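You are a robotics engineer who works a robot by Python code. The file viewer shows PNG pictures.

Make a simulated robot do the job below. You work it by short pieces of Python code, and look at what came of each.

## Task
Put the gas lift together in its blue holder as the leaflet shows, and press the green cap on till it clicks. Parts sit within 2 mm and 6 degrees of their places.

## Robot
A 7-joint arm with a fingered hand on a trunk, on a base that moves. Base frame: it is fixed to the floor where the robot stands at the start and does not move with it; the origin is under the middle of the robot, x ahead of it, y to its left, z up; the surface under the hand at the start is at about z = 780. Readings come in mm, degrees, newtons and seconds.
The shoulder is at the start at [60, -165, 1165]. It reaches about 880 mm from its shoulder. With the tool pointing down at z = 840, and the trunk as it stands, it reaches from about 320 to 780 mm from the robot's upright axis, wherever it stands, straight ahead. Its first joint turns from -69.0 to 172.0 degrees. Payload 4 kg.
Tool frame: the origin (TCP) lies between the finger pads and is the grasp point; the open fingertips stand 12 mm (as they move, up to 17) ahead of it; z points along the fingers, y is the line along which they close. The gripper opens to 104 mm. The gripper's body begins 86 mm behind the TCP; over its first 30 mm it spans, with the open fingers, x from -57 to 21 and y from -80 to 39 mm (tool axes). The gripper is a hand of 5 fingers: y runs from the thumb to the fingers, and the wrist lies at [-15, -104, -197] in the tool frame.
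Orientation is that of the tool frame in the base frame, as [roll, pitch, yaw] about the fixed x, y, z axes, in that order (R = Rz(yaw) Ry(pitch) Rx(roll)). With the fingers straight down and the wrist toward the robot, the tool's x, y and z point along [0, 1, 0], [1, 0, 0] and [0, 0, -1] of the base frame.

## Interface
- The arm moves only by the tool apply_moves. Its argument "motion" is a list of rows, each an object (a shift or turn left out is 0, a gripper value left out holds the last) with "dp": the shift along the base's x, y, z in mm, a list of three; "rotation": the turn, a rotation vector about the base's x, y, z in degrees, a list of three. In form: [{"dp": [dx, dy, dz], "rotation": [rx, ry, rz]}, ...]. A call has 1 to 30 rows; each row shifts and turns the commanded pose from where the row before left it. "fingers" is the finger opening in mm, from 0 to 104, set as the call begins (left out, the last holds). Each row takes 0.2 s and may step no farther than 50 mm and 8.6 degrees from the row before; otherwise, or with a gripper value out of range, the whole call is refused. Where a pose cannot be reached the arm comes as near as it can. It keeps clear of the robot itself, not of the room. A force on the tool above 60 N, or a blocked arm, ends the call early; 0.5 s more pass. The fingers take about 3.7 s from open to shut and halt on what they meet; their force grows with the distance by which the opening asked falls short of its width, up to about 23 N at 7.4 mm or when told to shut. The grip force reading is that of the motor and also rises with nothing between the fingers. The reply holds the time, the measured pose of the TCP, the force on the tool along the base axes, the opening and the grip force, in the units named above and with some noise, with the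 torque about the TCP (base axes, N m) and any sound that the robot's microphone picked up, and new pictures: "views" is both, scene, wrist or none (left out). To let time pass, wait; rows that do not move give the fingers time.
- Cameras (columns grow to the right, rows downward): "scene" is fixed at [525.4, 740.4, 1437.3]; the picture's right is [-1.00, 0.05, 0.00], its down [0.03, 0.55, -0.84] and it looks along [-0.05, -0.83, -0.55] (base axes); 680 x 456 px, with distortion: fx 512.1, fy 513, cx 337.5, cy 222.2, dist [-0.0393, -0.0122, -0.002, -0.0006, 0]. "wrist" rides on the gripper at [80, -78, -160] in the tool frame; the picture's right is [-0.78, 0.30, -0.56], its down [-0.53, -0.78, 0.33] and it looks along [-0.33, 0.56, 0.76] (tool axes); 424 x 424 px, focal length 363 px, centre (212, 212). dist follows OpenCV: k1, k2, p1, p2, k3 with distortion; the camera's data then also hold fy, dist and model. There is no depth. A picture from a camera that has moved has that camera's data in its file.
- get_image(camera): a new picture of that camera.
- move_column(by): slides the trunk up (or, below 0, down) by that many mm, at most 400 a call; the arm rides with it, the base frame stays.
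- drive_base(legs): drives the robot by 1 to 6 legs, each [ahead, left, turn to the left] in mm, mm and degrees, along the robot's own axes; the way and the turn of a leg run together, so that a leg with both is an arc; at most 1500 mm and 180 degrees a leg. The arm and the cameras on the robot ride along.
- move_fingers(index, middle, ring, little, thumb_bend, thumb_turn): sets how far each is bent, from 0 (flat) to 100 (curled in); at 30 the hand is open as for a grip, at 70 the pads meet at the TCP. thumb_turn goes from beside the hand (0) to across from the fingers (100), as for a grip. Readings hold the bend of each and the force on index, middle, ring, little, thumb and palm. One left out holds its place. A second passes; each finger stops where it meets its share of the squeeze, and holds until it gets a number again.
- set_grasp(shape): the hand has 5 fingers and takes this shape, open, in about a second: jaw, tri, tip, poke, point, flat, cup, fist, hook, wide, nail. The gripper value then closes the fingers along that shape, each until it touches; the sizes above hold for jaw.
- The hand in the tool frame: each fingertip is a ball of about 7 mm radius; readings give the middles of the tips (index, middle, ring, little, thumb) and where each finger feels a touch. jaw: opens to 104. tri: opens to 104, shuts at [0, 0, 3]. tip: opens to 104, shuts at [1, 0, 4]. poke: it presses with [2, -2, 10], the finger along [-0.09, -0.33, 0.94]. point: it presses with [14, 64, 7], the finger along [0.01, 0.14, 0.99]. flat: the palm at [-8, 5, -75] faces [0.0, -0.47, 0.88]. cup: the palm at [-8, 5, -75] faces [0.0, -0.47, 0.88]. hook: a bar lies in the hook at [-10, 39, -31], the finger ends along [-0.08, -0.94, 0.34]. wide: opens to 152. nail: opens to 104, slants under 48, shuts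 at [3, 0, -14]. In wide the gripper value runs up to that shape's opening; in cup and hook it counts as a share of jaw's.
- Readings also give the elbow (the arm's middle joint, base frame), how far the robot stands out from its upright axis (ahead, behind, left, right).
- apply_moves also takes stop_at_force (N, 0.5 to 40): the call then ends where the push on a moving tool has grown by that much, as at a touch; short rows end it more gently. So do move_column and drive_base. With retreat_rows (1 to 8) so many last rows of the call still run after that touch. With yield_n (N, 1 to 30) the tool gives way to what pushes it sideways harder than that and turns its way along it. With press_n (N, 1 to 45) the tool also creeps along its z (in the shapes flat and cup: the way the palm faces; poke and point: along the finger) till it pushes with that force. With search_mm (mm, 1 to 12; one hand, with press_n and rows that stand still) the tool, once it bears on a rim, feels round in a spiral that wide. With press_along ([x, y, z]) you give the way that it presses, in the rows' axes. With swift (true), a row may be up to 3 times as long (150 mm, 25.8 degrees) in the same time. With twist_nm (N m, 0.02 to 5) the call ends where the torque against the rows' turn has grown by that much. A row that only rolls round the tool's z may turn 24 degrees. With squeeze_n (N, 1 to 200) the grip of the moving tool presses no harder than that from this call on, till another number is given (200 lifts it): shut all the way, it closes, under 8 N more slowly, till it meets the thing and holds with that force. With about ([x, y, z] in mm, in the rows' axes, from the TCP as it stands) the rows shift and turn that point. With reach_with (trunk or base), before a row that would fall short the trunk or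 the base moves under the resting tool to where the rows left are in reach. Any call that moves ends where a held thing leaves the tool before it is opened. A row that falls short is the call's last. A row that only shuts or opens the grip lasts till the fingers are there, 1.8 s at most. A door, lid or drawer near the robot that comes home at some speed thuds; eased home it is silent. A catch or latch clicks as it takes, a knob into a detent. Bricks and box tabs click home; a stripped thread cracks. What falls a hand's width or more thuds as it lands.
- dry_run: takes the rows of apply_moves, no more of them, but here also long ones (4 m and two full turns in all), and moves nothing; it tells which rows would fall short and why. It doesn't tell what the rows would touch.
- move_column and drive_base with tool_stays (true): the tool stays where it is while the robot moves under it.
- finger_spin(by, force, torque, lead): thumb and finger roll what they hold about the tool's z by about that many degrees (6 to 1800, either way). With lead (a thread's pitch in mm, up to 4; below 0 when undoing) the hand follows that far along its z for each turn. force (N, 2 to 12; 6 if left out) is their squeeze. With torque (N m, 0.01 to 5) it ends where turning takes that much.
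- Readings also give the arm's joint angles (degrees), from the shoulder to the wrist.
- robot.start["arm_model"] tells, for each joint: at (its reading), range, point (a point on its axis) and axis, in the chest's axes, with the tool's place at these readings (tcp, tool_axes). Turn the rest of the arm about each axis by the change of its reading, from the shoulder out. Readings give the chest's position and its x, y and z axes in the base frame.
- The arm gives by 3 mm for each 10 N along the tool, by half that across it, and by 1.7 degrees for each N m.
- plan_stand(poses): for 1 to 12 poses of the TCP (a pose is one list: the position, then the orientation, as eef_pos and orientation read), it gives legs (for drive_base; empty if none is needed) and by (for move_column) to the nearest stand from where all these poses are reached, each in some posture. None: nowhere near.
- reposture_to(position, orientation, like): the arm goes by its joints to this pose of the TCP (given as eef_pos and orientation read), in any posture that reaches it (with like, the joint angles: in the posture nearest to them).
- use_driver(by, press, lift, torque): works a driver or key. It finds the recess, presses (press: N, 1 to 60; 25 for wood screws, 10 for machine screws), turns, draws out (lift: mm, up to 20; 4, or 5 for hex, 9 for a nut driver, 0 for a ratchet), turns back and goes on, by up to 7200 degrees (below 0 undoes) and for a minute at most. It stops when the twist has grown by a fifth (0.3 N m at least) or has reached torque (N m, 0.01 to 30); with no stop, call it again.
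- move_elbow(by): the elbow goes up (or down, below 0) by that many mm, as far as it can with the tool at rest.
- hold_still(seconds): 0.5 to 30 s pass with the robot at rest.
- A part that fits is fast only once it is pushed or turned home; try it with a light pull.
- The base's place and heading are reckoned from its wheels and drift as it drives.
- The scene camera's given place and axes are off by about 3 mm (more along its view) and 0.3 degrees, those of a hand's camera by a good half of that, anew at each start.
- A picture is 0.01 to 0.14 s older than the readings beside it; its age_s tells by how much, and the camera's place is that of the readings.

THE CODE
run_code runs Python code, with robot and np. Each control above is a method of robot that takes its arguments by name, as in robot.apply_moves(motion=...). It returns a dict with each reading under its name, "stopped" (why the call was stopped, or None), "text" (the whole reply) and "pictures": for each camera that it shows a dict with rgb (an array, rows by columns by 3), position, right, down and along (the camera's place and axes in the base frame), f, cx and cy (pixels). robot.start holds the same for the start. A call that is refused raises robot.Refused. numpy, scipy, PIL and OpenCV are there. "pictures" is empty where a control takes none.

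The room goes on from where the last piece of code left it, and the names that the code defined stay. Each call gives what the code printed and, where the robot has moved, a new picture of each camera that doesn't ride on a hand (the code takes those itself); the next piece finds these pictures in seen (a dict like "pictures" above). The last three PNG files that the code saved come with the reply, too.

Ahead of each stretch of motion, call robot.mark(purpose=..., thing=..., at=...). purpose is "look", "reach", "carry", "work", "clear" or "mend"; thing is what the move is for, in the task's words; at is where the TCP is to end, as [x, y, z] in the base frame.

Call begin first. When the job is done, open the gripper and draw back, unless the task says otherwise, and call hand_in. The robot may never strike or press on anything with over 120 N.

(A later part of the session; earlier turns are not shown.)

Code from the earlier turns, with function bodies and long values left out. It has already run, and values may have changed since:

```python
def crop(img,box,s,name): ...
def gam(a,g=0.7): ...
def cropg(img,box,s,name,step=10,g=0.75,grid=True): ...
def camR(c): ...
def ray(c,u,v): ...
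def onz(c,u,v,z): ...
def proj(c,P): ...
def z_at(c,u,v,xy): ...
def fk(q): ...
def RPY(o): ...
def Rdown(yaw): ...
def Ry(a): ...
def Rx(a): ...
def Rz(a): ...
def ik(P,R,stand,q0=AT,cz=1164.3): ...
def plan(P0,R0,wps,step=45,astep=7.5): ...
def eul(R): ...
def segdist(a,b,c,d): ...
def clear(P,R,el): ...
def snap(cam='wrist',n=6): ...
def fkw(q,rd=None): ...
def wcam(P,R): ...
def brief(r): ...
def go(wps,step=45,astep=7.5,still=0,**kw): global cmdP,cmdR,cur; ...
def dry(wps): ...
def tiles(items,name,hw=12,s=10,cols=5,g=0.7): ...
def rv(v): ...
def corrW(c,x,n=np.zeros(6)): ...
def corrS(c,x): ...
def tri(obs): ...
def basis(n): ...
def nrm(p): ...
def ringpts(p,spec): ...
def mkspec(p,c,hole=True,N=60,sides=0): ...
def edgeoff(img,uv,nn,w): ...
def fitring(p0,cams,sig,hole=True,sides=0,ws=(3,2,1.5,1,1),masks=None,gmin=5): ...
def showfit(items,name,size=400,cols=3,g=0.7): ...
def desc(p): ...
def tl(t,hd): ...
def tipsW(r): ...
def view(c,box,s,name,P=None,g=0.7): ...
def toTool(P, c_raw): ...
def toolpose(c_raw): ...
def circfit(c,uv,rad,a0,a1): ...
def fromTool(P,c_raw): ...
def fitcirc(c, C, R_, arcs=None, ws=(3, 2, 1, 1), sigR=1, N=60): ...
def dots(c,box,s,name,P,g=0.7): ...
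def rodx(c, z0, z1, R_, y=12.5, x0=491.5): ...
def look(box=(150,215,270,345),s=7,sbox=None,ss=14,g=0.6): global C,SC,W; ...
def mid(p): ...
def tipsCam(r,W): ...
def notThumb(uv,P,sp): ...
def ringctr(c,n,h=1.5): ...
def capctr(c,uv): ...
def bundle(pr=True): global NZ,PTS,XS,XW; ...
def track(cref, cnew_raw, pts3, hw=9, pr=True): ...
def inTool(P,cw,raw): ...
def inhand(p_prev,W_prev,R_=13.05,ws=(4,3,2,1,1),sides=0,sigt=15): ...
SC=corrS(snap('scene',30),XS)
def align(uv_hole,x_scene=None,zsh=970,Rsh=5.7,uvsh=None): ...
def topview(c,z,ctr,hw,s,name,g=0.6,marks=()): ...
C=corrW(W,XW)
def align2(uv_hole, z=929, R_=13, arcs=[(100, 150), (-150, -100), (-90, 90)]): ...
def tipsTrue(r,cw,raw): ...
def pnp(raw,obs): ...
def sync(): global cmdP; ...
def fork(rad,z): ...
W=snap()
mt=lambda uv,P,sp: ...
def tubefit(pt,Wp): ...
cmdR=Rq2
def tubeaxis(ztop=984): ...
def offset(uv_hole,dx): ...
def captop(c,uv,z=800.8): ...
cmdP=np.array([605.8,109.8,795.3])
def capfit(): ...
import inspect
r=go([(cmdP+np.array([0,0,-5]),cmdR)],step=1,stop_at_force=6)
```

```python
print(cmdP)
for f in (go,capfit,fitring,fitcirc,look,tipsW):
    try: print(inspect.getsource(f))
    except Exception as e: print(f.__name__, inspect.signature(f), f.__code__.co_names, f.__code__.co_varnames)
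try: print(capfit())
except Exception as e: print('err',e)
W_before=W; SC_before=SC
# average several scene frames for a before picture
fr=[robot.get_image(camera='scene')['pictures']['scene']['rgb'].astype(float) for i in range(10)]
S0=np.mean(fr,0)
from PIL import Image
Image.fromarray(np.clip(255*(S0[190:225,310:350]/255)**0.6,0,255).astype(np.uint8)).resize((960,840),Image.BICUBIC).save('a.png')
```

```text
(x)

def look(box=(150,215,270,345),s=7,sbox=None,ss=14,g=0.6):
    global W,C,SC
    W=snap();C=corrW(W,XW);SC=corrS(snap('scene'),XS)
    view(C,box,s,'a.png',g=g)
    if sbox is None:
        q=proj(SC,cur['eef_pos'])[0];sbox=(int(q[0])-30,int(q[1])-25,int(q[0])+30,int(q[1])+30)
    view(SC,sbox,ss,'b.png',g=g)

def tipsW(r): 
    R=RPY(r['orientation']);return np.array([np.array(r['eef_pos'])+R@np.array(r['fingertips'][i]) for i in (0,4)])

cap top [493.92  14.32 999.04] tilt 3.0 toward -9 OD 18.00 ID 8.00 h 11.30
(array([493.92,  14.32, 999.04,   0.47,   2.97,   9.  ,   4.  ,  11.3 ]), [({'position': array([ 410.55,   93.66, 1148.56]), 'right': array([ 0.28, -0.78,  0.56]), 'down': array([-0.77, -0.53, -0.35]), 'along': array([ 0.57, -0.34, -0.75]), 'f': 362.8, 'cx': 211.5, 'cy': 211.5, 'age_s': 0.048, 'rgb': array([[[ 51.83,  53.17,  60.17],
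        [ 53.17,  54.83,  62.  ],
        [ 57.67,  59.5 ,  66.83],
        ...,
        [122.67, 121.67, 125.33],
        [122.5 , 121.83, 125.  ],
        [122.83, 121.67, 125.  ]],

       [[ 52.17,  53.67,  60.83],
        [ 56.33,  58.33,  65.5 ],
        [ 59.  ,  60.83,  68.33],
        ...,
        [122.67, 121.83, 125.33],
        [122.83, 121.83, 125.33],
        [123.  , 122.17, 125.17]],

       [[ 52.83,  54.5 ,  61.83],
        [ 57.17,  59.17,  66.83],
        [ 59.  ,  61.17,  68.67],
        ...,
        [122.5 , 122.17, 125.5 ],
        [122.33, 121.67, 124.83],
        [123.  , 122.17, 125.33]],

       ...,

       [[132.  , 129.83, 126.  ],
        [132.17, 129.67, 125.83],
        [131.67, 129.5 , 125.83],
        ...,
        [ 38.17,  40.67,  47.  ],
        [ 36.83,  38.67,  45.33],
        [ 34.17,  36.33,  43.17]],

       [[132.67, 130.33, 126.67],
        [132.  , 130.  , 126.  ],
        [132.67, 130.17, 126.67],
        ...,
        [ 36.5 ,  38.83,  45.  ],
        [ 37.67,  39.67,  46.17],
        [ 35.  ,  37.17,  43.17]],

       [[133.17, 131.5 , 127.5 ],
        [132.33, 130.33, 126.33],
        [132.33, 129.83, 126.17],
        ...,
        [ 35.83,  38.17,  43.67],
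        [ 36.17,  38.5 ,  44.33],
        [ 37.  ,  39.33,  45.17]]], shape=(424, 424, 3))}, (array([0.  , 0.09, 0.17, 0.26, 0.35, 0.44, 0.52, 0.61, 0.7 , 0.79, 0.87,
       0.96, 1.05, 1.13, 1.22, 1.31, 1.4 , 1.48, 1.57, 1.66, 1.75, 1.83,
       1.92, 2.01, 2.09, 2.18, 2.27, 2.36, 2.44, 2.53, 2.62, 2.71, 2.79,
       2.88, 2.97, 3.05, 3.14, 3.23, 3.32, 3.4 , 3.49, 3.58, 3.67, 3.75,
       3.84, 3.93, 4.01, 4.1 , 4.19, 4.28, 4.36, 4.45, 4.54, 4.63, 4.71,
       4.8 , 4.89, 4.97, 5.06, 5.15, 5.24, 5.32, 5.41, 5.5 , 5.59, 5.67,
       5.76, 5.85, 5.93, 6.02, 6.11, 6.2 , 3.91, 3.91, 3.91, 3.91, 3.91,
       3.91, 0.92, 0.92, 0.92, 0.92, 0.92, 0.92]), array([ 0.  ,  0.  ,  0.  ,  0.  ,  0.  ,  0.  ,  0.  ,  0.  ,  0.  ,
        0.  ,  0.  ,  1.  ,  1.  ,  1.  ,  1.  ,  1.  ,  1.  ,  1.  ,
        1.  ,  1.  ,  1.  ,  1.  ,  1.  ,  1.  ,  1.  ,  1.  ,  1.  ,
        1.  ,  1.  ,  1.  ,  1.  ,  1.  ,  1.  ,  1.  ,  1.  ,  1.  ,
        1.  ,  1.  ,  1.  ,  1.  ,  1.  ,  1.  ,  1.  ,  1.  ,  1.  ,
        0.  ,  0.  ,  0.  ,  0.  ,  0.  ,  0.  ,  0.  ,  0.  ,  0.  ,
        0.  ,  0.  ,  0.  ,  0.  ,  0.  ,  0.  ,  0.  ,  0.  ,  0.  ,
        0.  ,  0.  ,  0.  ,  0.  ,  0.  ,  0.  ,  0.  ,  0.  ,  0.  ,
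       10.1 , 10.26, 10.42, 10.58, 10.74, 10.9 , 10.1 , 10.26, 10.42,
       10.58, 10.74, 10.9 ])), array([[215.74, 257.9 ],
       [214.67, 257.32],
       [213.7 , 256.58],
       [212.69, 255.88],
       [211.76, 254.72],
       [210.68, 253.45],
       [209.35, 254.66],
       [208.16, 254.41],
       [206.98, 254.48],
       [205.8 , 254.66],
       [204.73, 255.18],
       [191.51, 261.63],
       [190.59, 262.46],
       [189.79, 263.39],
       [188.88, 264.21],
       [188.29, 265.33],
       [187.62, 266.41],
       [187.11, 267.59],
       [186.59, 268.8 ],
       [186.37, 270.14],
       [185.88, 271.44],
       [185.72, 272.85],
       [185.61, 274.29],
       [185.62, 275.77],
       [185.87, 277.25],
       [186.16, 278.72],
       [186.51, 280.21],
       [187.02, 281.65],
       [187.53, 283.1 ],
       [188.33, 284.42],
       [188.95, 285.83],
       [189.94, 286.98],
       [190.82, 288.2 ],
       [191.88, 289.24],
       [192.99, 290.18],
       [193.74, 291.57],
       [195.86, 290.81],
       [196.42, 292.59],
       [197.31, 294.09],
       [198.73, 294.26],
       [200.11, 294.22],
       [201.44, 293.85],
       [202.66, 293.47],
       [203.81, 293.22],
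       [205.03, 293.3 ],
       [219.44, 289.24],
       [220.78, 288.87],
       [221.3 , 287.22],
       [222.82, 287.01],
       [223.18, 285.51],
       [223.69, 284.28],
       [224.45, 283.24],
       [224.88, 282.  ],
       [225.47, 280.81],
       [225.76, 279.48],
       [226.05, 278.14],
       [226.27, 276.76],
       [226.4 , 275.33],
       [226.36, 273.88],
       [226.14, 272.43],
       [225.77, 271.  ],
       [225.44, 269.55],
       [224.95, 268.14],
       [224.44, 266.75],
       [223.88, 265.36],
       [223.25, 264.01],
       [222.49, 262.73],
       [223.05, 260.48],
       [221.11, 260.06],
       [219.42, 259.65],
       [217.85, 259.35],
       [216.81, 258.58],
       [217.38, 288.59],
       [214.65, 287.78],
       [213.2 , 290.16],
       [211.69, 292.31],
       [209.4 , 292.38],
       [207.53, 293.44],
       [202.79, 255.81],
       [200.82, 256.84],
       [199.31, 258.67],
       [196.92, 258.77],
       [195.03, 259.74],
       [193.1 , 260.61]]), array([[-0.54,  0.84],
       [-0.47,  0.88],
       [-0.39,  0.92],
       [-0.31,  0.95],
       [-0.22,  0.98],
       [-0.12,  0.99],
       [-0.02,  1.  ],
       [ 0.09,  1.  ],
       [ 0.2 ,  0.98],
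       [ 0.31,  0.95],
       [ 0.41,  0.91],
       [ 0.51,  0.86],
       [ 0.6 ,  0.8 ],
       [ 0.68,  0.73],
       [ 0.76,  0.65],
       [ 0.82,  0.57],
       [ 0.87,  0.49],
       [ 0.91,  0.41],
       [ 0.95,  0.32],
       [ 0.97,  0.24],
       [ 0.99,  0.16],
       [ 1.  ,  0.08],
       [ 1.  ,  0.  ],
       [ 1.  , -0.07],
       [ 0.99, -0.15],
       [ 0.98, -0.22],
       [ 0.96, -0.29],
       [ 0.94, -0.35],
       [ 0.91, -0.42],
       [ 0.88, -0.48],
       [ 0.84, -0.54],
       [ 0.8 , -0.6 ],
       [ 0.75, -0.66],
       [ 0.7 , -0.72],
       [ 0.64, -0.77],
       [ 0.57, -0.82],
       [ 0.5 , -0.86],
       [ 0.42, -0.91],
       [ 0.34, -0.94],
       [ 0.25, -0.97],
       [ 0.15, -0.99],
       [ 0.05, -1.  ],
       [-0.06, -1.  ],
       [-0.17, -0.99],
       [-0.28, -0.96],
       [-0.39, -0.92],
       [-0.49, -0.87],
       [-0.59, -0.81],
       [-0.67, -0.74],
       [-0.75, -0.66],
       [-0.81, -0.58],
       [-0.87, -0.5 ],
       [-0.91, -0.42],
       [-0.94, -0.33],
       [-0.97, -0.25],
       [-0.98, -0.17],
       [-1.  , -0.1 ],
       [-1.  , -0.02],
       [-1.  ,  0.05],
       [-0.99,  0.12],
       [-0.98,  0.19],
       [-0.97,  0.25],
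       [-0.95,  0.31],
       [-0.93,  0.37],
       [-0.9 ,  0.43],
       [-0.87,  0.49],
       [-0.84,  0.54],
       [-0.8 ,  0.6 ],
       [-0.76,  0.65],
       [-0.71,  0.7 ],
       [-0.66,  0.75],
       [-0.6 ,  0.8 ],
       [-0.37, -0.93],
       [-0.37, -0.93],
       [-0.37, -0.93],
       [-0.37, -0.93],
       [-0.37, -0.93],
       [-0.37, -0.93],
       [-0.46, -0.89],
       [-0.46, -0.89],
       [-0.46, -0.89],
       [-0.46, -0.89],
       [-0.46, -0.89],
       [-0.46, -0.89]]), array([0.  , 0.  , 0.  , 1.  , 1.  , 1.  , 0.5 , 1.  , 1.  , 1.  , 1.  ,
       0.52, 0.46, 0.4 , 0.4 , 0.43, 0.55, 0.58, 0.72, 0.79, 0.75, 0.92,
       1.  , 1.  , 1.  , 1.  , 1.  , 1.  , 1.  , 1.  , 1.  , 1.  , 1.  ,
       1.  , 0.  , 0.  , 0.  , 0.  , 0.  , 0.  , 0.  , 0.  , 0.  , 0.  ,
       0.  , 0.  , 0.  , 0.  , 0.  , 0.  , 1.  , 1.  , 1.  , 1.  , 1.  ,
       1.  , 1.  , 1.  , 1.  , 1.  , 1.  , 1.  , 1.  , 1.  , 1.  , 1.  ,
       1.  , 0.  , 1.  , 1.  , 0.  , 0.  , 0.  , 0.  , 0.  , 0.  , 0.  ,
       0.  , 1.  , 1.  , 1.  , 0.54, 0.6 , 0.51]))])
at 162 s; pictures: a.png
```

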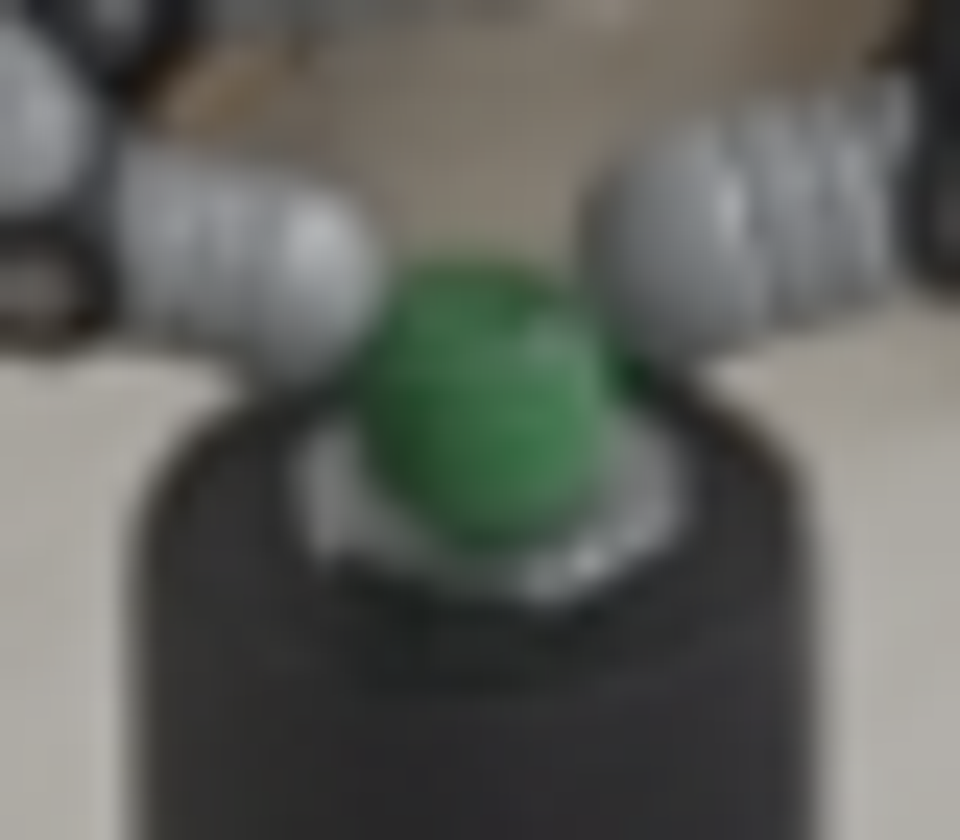

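```python
print(cmdP)
from scipy.spatial.transform import Rotation as Rot
fd=np.array([-0.09,-0.33,0.94]);fd/=np.linalg.norm(fd)
a=Rdown(90)@fd;b=np.array([0,0,-1.])
ax=np.cross(a,b);ang=np.arccos(a@b)
Rp=Rot.from_rotvec(ax/np.linalg.norm(ax)*ang).as_matrix()@Rdown(90)
print(np.degrees(ang),Rp)
pp=np.array([2,-2,10.])
capxy=cmdP+cmdR@np.array([2,-0.5,-10.8]);print('cap top in command terms',capxy)
Pp=np.array([capxy[0],capxy[1],1020])-Rp@pp
print(Pp)
dry([(cmdP+[0,0,18],cmdR),(Pp,Rp),(Pp+[0,0,-28],Rp)])
```

```text
[492.1  11.4 990.7]
19.995726746421333 [[-0.02  0.94  0.33]
 [ 1.   -0.02  0.09]
 [ 0.09  0.33 -0.94]]
cap top in command terms [ 491.34   13.4  1001.48]
[ 489.96   10.48 1029.88]
every row is in reach
fingertips at the last pose, as now bent (base frame): [[497.0, 12.0, 1019.0], [468.0, -3.0, 1054.0], [464.0, -20.0, 1058.0], [461.0, -31.0, 1062.0], [470.0, 13.0, 1011.0]]
at 162 s; pictures: scene
```

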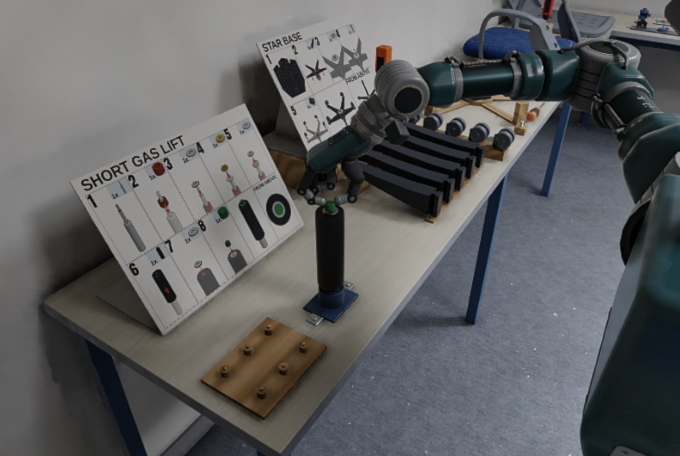

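```python
robot.mark(purpose='clear',thing='green cap',at=(cmdP+[0,0,14]).tolist())
r=robot.apply_moves(motion=[dict(dp=[0,0,0])],fingers=28);brief(r)
robot.mark(purpose='reach',thing='green cap',at=Pp.tolist())
r=go([(cmdP+[0,0,14],cmdR),(Pp,Rp)],step=15,astep=6)
r=robot.set_grasp(shape='poke');cur=r;print(r['text'])
look(box=(120,190,280,350),s=6,ss=14)
```

```text
{'time': 163.8, 'stopped': None, 'eef_pos': [491.5, 11.9, 989.5], 'orientation': [178.6, 0.1, 89.8], 'force': [0.1, -0.5, -0.5], 'moment': [0.02, 0.01, 0.01], 'finger_gap': 27.4, 'finger_force': 0.1, 'finger forces': [0.1, 0.0, 0.1, 0.0, 0.0, 0.1], 'joint angles': [105.7, 65.4, -104.7, 109.8, 89.1, -49.6, 10.5], 'elbow': [63.1, -20.9, 1196.7]} tips [2.0, 20.7, -13.1] [2.1, -22.4, -15.3]
  >> mean force: [-0.24, -0.2, 0.98]
  >> joints allow a turn about the tool's z of: [160.0, -170.0]
  >> heard: snap
{'time': 165.5, 'stopped': None, 'eef_pos': [488.0, 10.7, 1029.2], 'orientation': [160.3, -5.1, 90.9], 'force': [0.3, 0.2, 0.2], 'moment': [0.0, -0.01, -0.02], 'finger_gap': 27.4, 'finger_force': 0.2, 'finger forces': [0.0, 0.0, 0.0, 0.0, 0.0, 0.0], 'joint angles': [101.9, 76.1, -99.9, 114.1, 96.1, -33.6, 2.4], 'elbow': [3.7, -8.2, 1177.8]} tips [2.0, 20.7, -13.1] [2.1, -22.4, -15.3]
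  >> joints allow a turn about the tool's z of: [160.0, -180.0]
time: 167.1
eef_pos: [487.8, 10.5, 1029.2]
orientation: [160.3, -5.1, 90.9]
force: [-0.1, 0.4, -0.3]
moment: [0.0, -0.03, 0.0]
finger_gap: 0.2
finger_force: 0.0
shape: poke
bend: [69.0, 90.0, 92.0, 92.0, 100.0, 95.0]
finger forces: [0.0, 0.1, 0.0, 0.2, 0.1, 0.1]
fingertips: [[1.7, 5.8, 5.3], [-8.4, -4.1, -42.7], [-25.5, -7.0, -50.4], [-37.7, -8.3, -56.3], [10.7, 2.2, -39.3]]
joint angles: [101.9, 76.1, -99.9, 114.1, 96.1, -33.6, 2.4]
elbow: [3.7, -8.2, 1177.8]
trunk travel left (down, up): [-655.0, 255.0]
robot x, y, heading: [161.2, 483.6, -35.6]
stands out: [587.0, 240.0, 240.0, 563.0]
chest position: [159.7, 478.1, 1161.1]
chest axes: [[0.8132, -0.582, -0.0018], [0.5821, 0.8131, 0.0035], [-0.0006, -0.004, 1.0]]
at 167 s; pictures: scene, a.png, b.png
```

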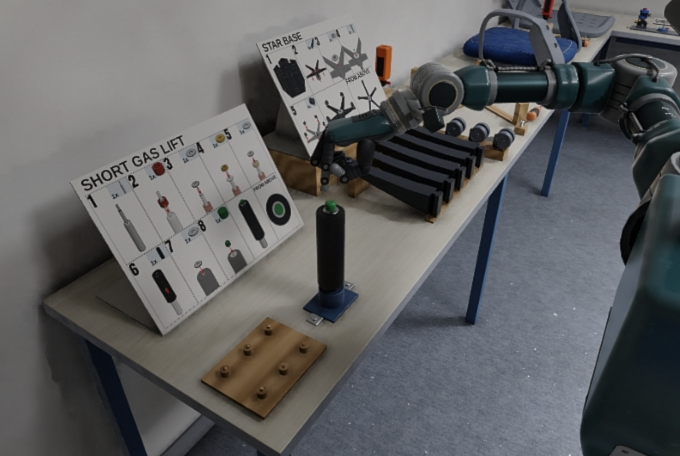

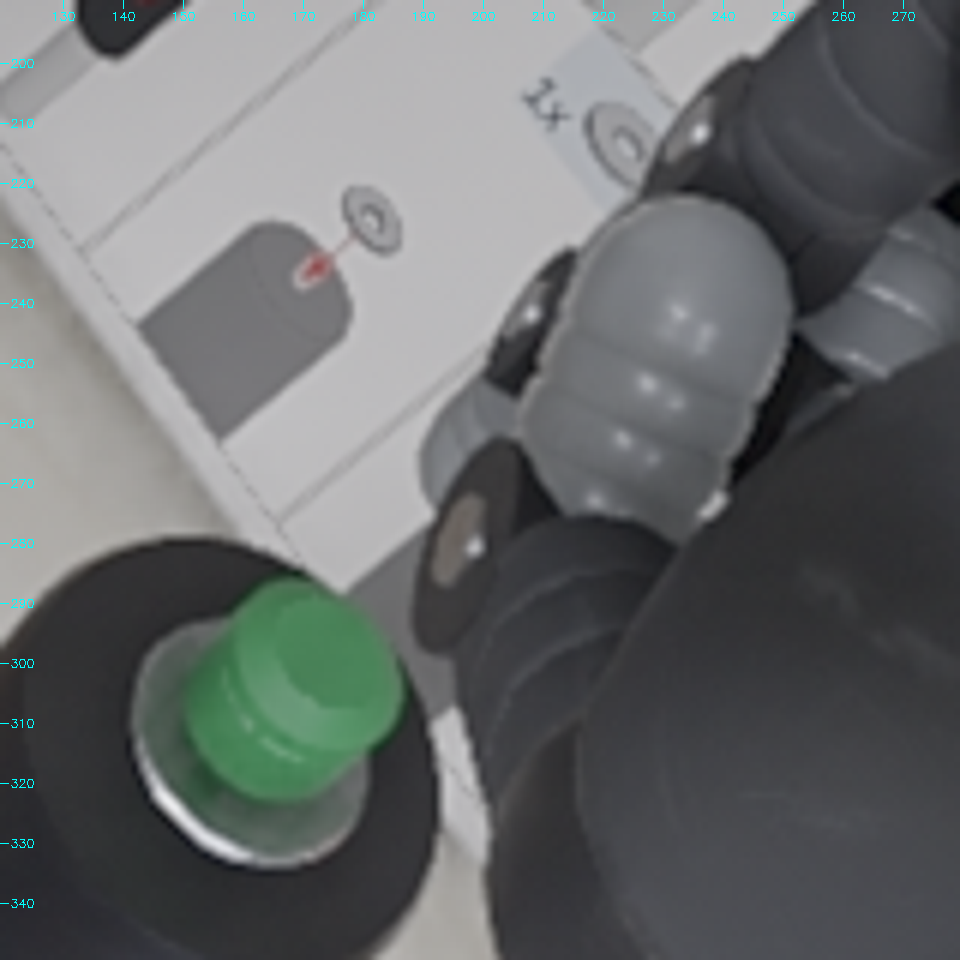

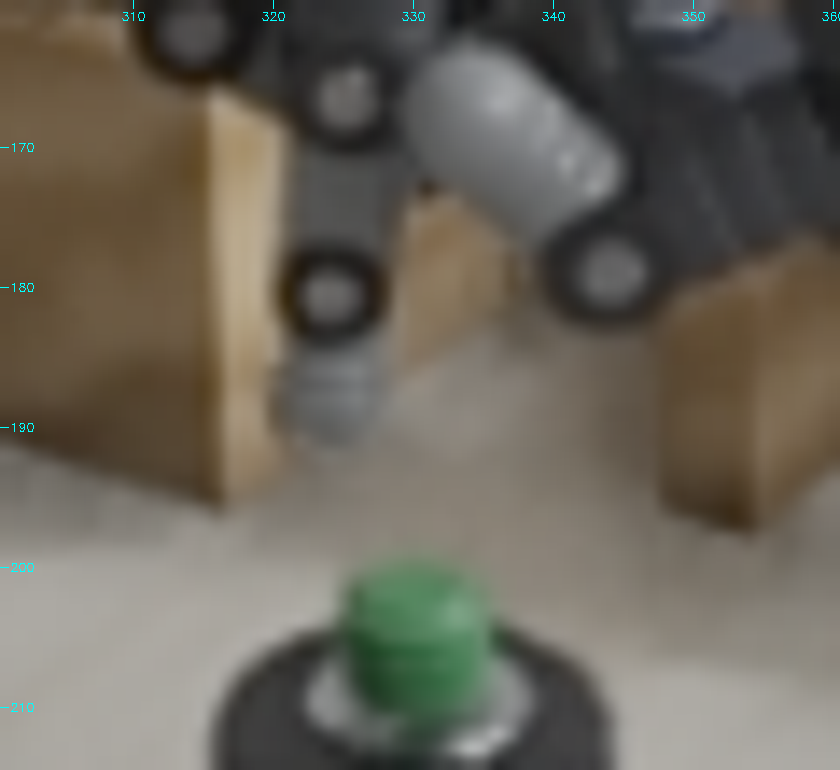

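```python
res=capfit();print(res[0])
print('tips',tipsW(cur),tipsCam(cur,C))
tip=tipsCam(cur,C)[0]
print('tip proj scene',proj(SC,tip),'wrist',proj(C,tip))
print('cap proj scene',proj(SC,res[0][:3]))
view(C,(135,275,205,345),14,'a.png',g=0.6)
fr=[robot.get_image(camera='scene')['pictures']['scene']['rgb'].astype(float) for i in range(10)]
S1=np.mean(fr,0)
Image.fromarray(np.clip(255*(S1[190:225,310:350]/255)**0.6,0,255).astype(np.uint8)).resize((960,840),Image.BICUBIC).save('b.png')
view(SC,(310,170,345,200),26,'c.png',g=0.6)
```

```text
cap top [ 487.8     9.96 1038.23] tilt 0.0 toward 0 OD 18.00 ID 8.00 h 11.30
[ 487.8     9.96 1038.23    0.      0.      9.      4.     11.3 ]
tips [[ 495.02   12.58 1026.33]
 [ 476.51   17.63 1067.74]] [[ 499.21   11.11 1026.39]
 [ 480.7    16.1  1067.81]]
tip proj scene [[324.83 187.9 ]] wrist [[200.4  267.97]]
cap proj scene [[331.73 180.95]]
at 167 s; pictures: a.png, b.png, c.png
```

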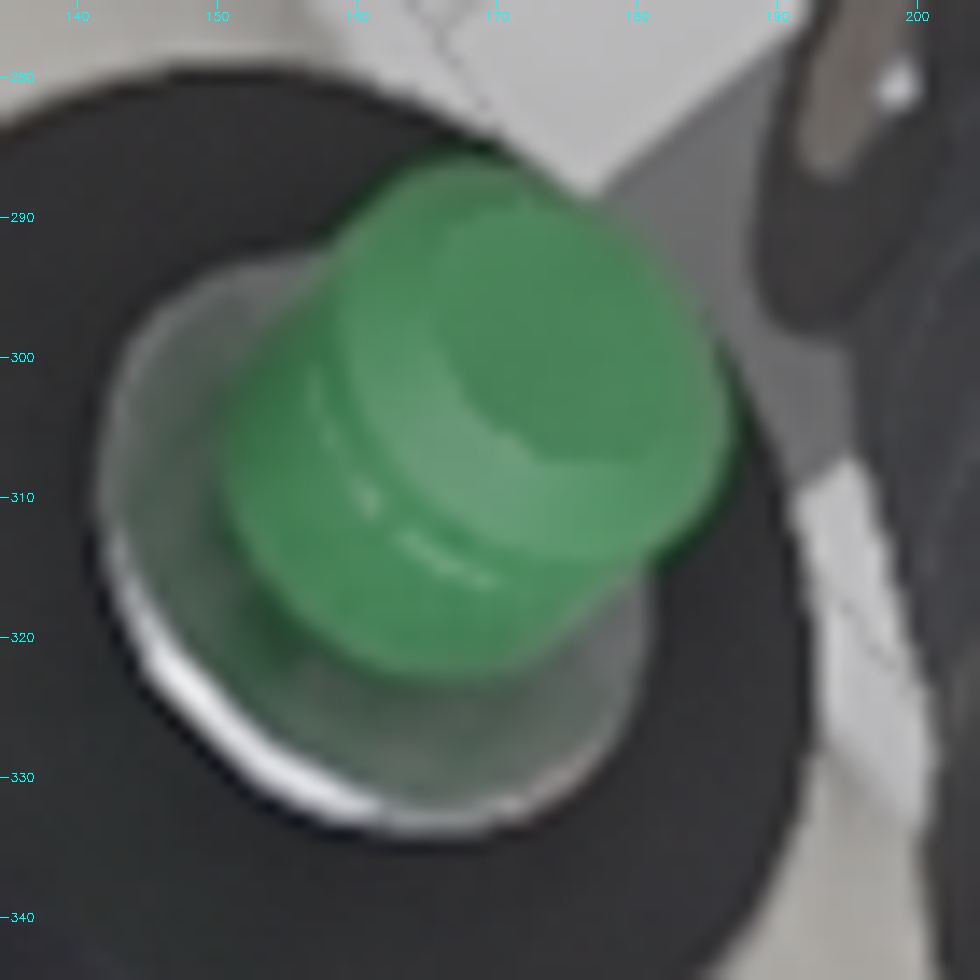

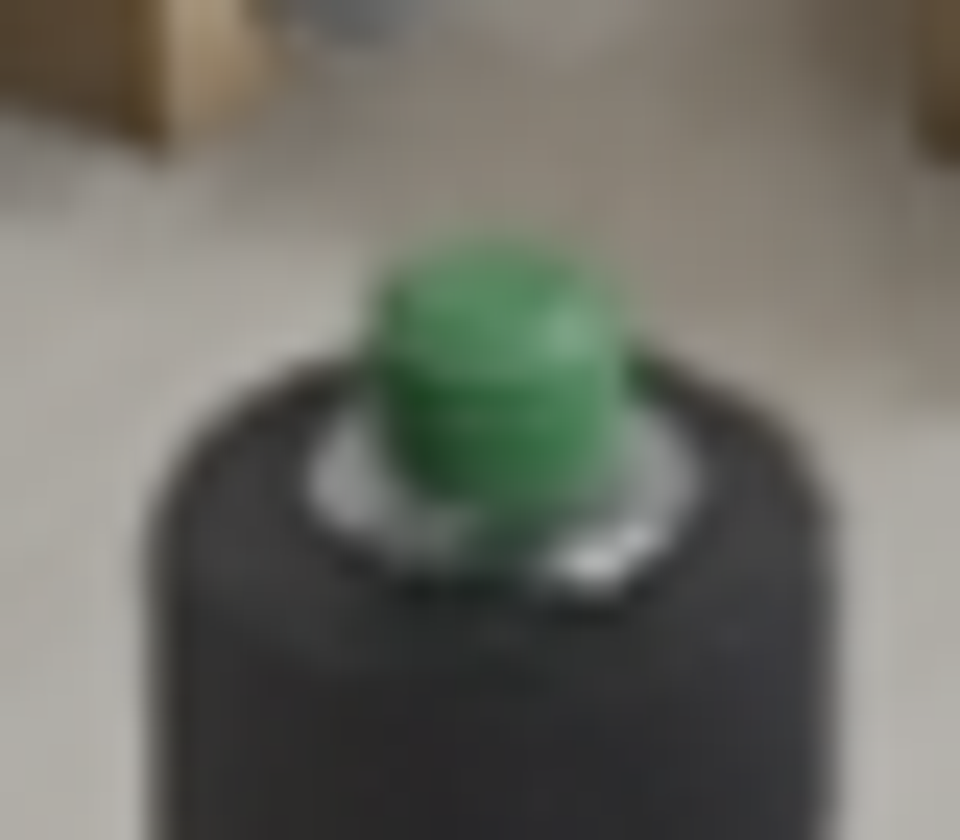

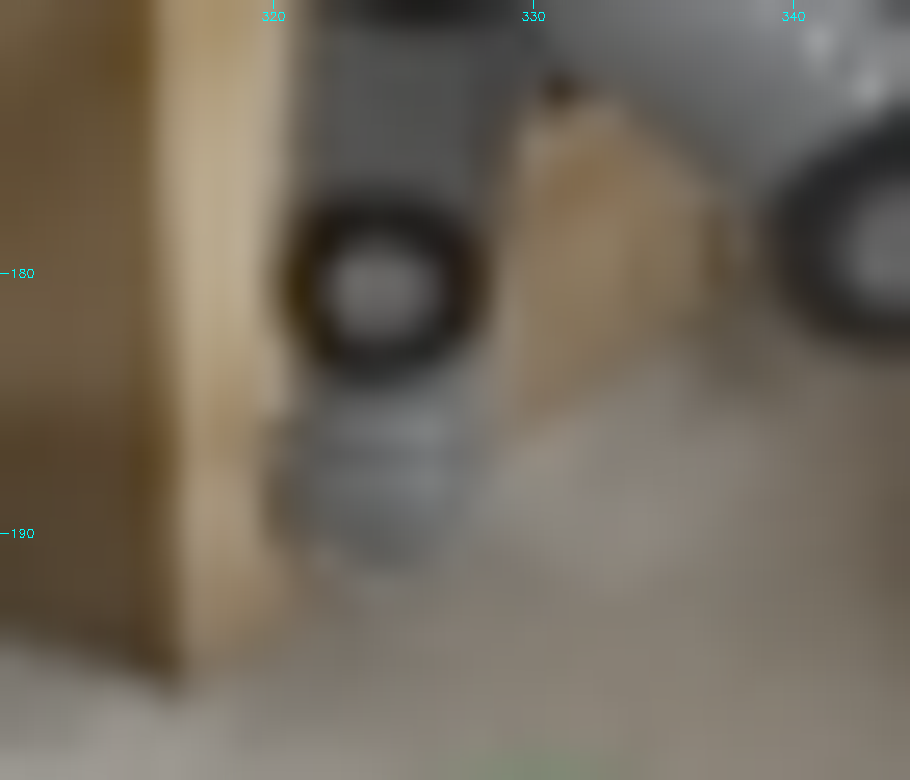

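```python
def capgap(C,uvcap,uvw,show=True,box=None,s=14):
    # washer far rim (top circle) at z=986.5
    w0=onz(C,*uvw,986.5)
    wc,wr,wp=fitcirc(C,w0,12.5,arcs=[(75,120),(-120,-75),(-60,60)],sigR=1)
    return wc,wr,wp
ct=z_at(C,173.8,298.5,(491.3,12.8));print('cap top via axis',ct,' on z=1002',onz(C,173.8,298.5,1002))
print('washer on z',onz(C,161,312.5,986.5))
p,D=fitring([*onz(C,161.3,312.3,986.5),0,0,12.5,4,2],[C],[4,4,1e-4,1e-4,1e-4,1,1e-4,1e-4],hole=False,sides=2,ws=(3,2,1,1),masks=[lambda uv,P,sp:np.linalg.norm(uv-[172,300],axis=1)>18]);print('washer',desc(p));pw=p
p,D2=fitring([pw[0],pw[1],1000.5,0,0,9,4,11.3],[C],[1e-4,1e-4,4,1e-4,1e-4,1e-4,1e-4,1e-4],hole=False,sides=6,ws=(3,2,1,1));print('cap',desc(p));pc=p
p,D2=fitring([pw[0],pw[1],pc[2],0,0,9,4,11.3],[C],[4,4,1e-4,4,4,1e-4,1e-4,1e-4],hole=False,sides=6,ws=(3,2,1,1));print('cap',desc(p))
print('scene proj of axis at cap', proj(SC,[pw[0],pw[1],998]),' at tip height',proj(SC,[pw[0],pw[1],1026.4]))
```

```text
cap top via axis [ 491.44   13.09 1002.81]  on z=1002 [ 492.11   12.77 1002.  ]
washer on z [491.22  12.59 986.5 ]
washer top [492.5   11.57 986.5 ] tilt 0.0 toward -50 OD 26.28 ID 8.00 h 2.00
cap top [ 492.5    11.57 1000.11] tilt 0.0 toward -118 OD 18.00 ID 8.00 h 11.30
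cap top [ 493.13   12.07 1000.11] tilt 6.4 toward -21 OD 18.00 ID 8.00 h 11.30
scene proj of axis at cap [[329.15 202.87]]  at tip height [[328.96 187.91]]
at 167 s; pictures: none, as the robot has not moved
```

```python
d=np.array([-8.3,0.9,0])
robot.mark(purpose='reach',thing='green cap',at=(cmdP+d+[0,0,-17]).tolist())
r=go([(cmdP+d+[0,0,-9],cmdR),(cmdP+d+[0,0,-19],cmdR)],step=4,stop_at_force=2)
print(r['text'])
look(box=(130,210,250,330),s=8,ss=14)
```

```text
{'time': 169.2, 'stopped': None, 'eef_pos': [482.7, 10.9, 1012.6], 'orientation': [160.4, -5.1, 90.9], 'force': [-0.8, 0.4, 0.3], 'moment': [0.0, -0.01, 0.04], 'finger_gap': 0.2, 'finger_force': 0.0, 'finger forces': [0.1, 0.0, 0.1, 0.0, 0.1, 0.0], 'joint angles': [99.8, 77.4, -100.7, 115.3, 94.8, -31.5, 1.8], 'elbow': [-5.1, -6.6, 1171.1]} tips [1.7, 1.2, 3.4] [6.0, -3.2, -41.4]
  >> joints allow a turn about the tool's z of: [0.0, -180.0]
time: 169.2
eef_pos: [482.7, 10.9, 1012.6]
orientation: [160.4, -5.1, 90.9]
force: [-0.8, 0.4, 0.3]
moment: [0.0, -0.01, 0.04]
finger_gap: 0.2
finger_force: 0.0
shape: poke
bend: [71.0, 93.0, 95.0, 96.0, 100.0, 100.0]
finger forces: [0.1, 0.0, 0.1, 0.0, 0.1, 0.0]
fingertips: [[1.7, 1.2, 3.4], [-8.4, -3.8, -47.3], [-25.7, -7.1, -55.1], [-36.8, -8.6, -62.3], [6.0, -3.2, -41.4]]
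joint angles: [99.8, 77.4, -100.7, 115.3, 94.8, -31.5, 1.8]
elbow: [-5.1, -6.6, 1171.1]
joints allow a turn about the tool's z of: [0.0, -180.0]
trunk travel left (down, up): [-655.0, 255.0]
robot x, y, heading: [161.2, 483.6, -35.6]
stands out: [577.0, 240.0, 240.0, 566.0]
chest position: [159.7, 478.2, 1161.1]
chest axes: [[0.8132, -0.582, -0.0018], [0.582, 0.8132, 0.0035], [-0.0006, -0.0039, 1.0]]
at 169 s; pictures: scene, a.png, b.png
```

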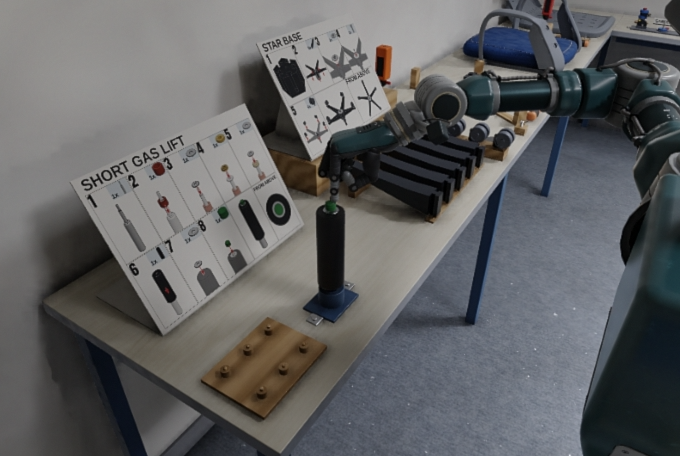

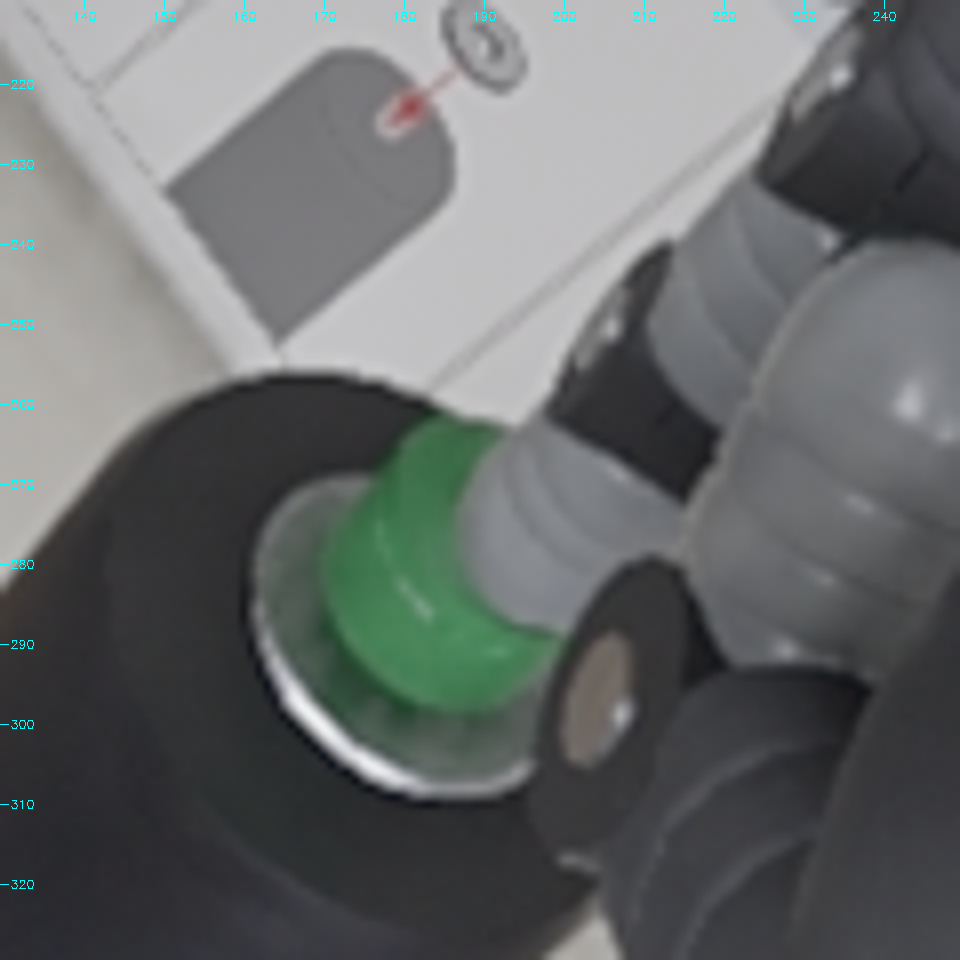

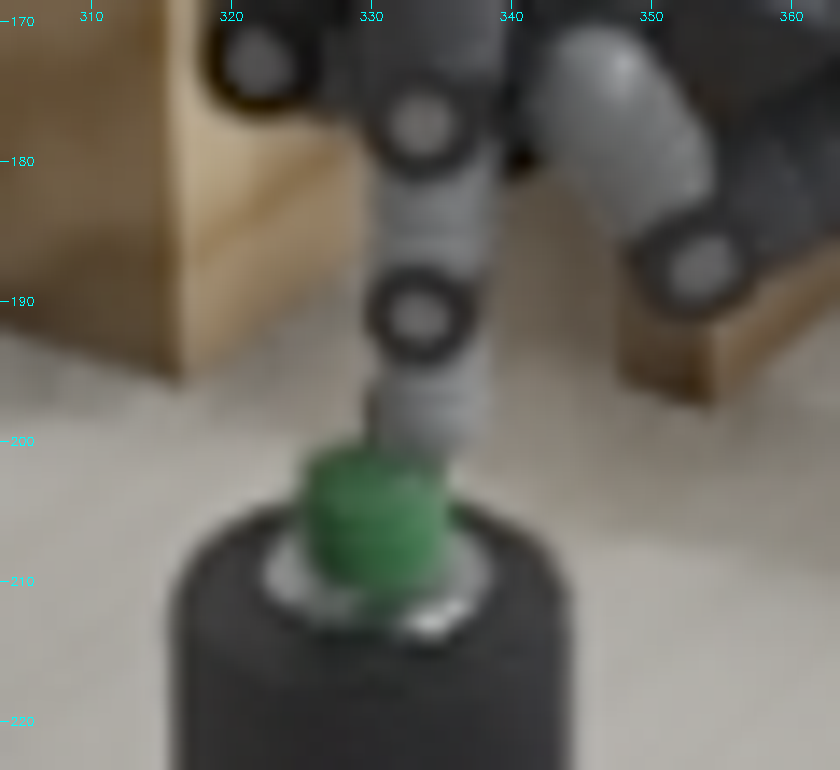

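```python
tip=tipsCam(cur,C)[0];print('tip',tip,'proj',proj(C,tip),proj(SC,tip))
p,D=fitring([*onz(C,181.3,288,986.5),0,0,13,4,2],[C],[4,4,1e-4,1e-4,1e-4,0.3,1e-4,1e-4],hole=False,sides=2,ws=(3,2,1,1),masks=[lambda uv,P,sp:(np.linalg.norm(uv-[192,275],axis=1)>19)&(uv[:,0]<194)]);print('washer',desc(p))
print('scene proj of axis at cap', proj(SC,[p[0],p[1],998]))
print(cmdP)
```

```text
tip [ 486.97   12.02 1008.4 ] proj [[199.61 274.54]] [[332.44 197.49]]
washer top [493.01  11.12 986.5 ] tilt 0.0 toward -13 OD 26.43 ID 8.00 h 2.00
scene proj of axis at cap [[328.83 202.74]]
[ 481.66   11.38 1010.88]
at 169 s; pictures: none, as the robot has not moved
```

```python
d=np.array([6.2,-0.7,0])
robot.mark(purpose='reach',thing='green cap',at=(cmdP+d).tolist())
r=go([(cmdP+d*0.5+[0,0,0.7],cmdR),(cmdP+d+[0,0,0],cmdR)],step=4)
robot.mark(purpose='work',thing='green cap',at=(cmdP+[0,0,-4]).tolist())
r=robot.apply_moves(motion=[dict(dp=[0,0,0])]*8,press_n=15,press_along=[0,0,-1]);cur=r
print(r['text'])
look(box=(130,210,250,330),s=8,ss=14)
```

```text
{'time': 169.9, 'stopped': None, 'eef_pos': [487.5, 10.7, 1012.2], 'orientation': [160.4, -5.1, 91.0], 'force': [0.3, 0.5, 0.6], 'moment': [0.02, -0.02, -0.04], 'finger_gap': 0.2, 'finger_force': 0.1, 'finger forces': [0.2, 0.0, 0.0, 0.0, 0.1, 0.0], 'joint angles': [99.6, 76.2, -100.6, 114.3, 94.6, -31.3, 2.2], 'elbow': [4.3, -10.2, 1172.3]} tips [1.7, 1.2, 3.4] [6.0, -3.2, -41.4]
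  >> joints allow a turn about the tool's z of: [0.0, -180.0]
time: 172.0
eef_pos: [488.7, 11.3, 1010.1]
orientation: [159.5, -4.9, 91.1]
force: [1.2, 0.7, 14.2]
mean force: [-0.46, 0.08, 12.71]
moment: [0.04, -0.1, 0.02]
finger_gap: 0.2
finger_force: 0.1
shape: poke
bend: [71.0, 93.0, 95.0, 96.0, 100.0, 100.0]
finger forces: [13.9, 0.1, 0.0, 0.0, 0.0, 0.0]
fingertips: [[2.2, -1.5, 1.7], [-8.4, -3.8, -47.3], [-25.7, -7.1, -55.1], [-36.8, -8.6, -62.3], [6.3, -4.0, -40.7]]
touch: [[1.8, 0.8, 9.0], -, -, -, -]
joint angles: [98.7, 76.3, -100.5, 114.2, 94.4, -29.8, 1.7]
elbow: [2.5, -7.0, 1172.6]
joints allow a turn about the tool's z of: [0.0, 0.0]
trunk travel left (down, up): [-655.0, 255.0]
robot x, y, heading: [161.3, 483.6, -35.6]
stands out: [584.0, 240.0, 240.0, 563.0]
chest position: [158.5, 479.9, 1159.9]
chest axes: [[0.8133, -0.5818, -0.0005], [0.5818, 0.8133, 0.0027], [-0.0012, -0.0025, 1.0]]
at 172 s; pictures: scene, a.png, b.png
```

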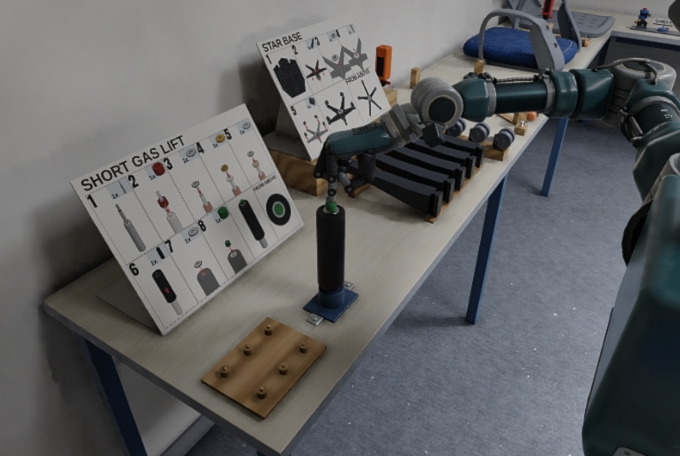

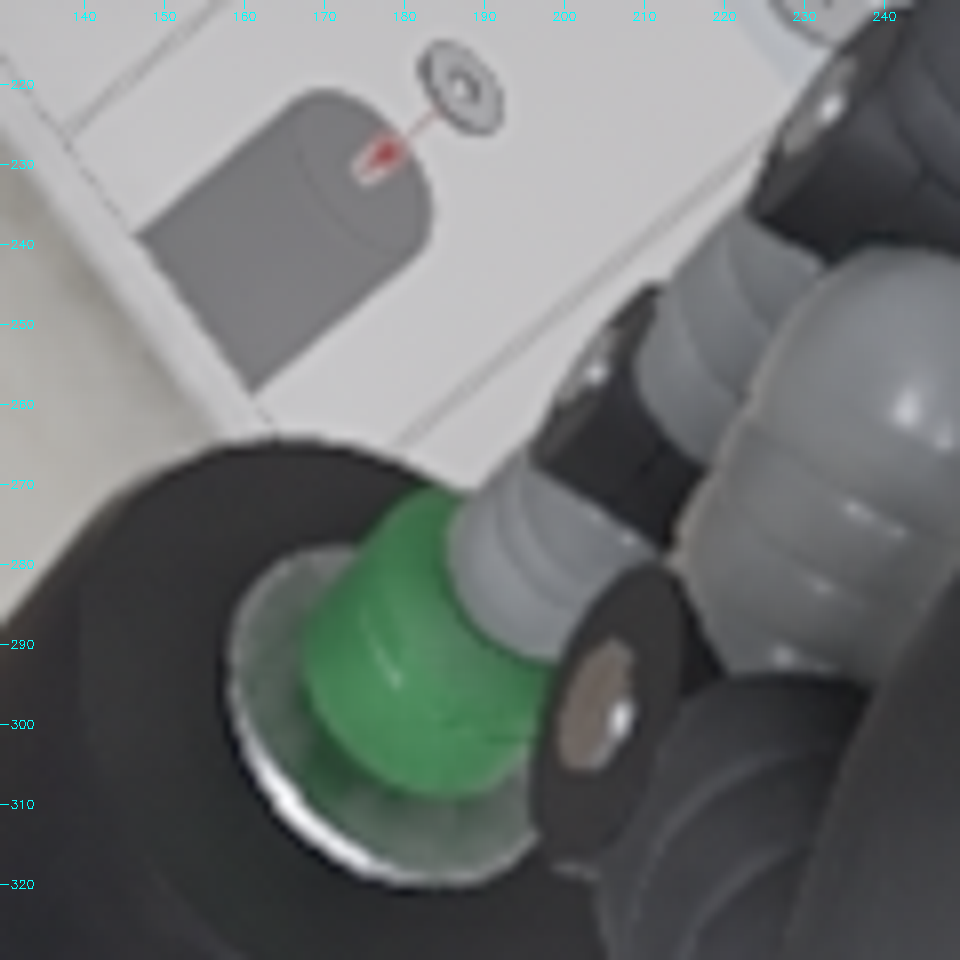

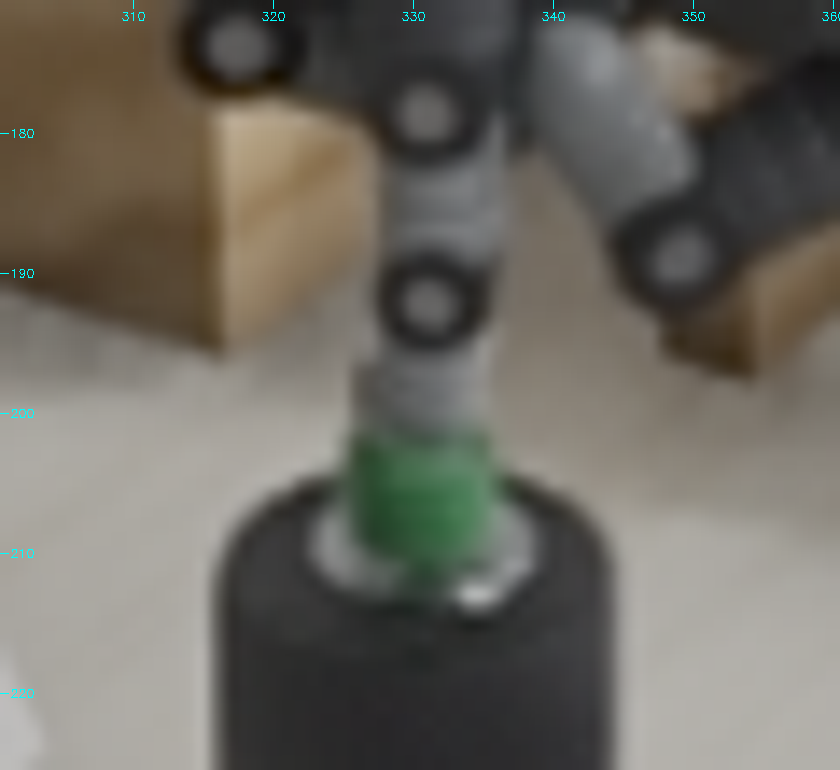

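```python
r=robot.apply_moves(motion=[dict(dp=[0,0,0])]*7,press_n=28,press_along=[0,0,-1]);cur=r
print(r['text'])
look(box=(130,210,250,330),s=8,ss=14)
```

```text
time: 173.6
eef_pos: [489.1, 11.8, 1009.7]
orientation: [158.4, -4.6, 91.1]
force: [-2.0, -0.3, 28.6]
mean force: [-0.84, -0.09, 24.99]
moment: [0.06, -0.25, 0.01]
finger_gap: 0.2
finger_force: 0.1
shape: poke
bend: [71.0, 93.0, 95.0, 96.0, 100.0, 100.0]
finger forces: [28.8, 0.0, 0.0, 0.0, 0.0, 0.0]
fingertips: [[1.6, 1.8, 3.6], [-8.4, -3.8, -47.3], [-25.7, -7.1, -55.1], [-36.8, -8.6, -62.3], [5.5, -3.5, -40.6]]
touch: [[1.2, 5.8, 11.3], -, -, -, -]
joint angles: [98.0, 76.4, -100.4, 114.2, 94.1, -28.4, 1.4]
elbow: [0.2, -9.9, 1172.6]
joints allow a turn about the tool's z of: [0.0, 0.0]
trunk travel left (down, up): [-655.0, 255.0]
robot x, y, heading: [161.2, 483.6, -35.6]
stands out: [583.0, 240.0, 240.0, 563.0]
chest position: [156.4, 481.5, 1160.5]
chest axes: [[0.8131, -0.5821, 0.0018], [0.5821, 0.8131, 0.0025], [-0.0029, -0.001, 1.0]]
at 174 s; pictures: scene, a.png, b.png
```

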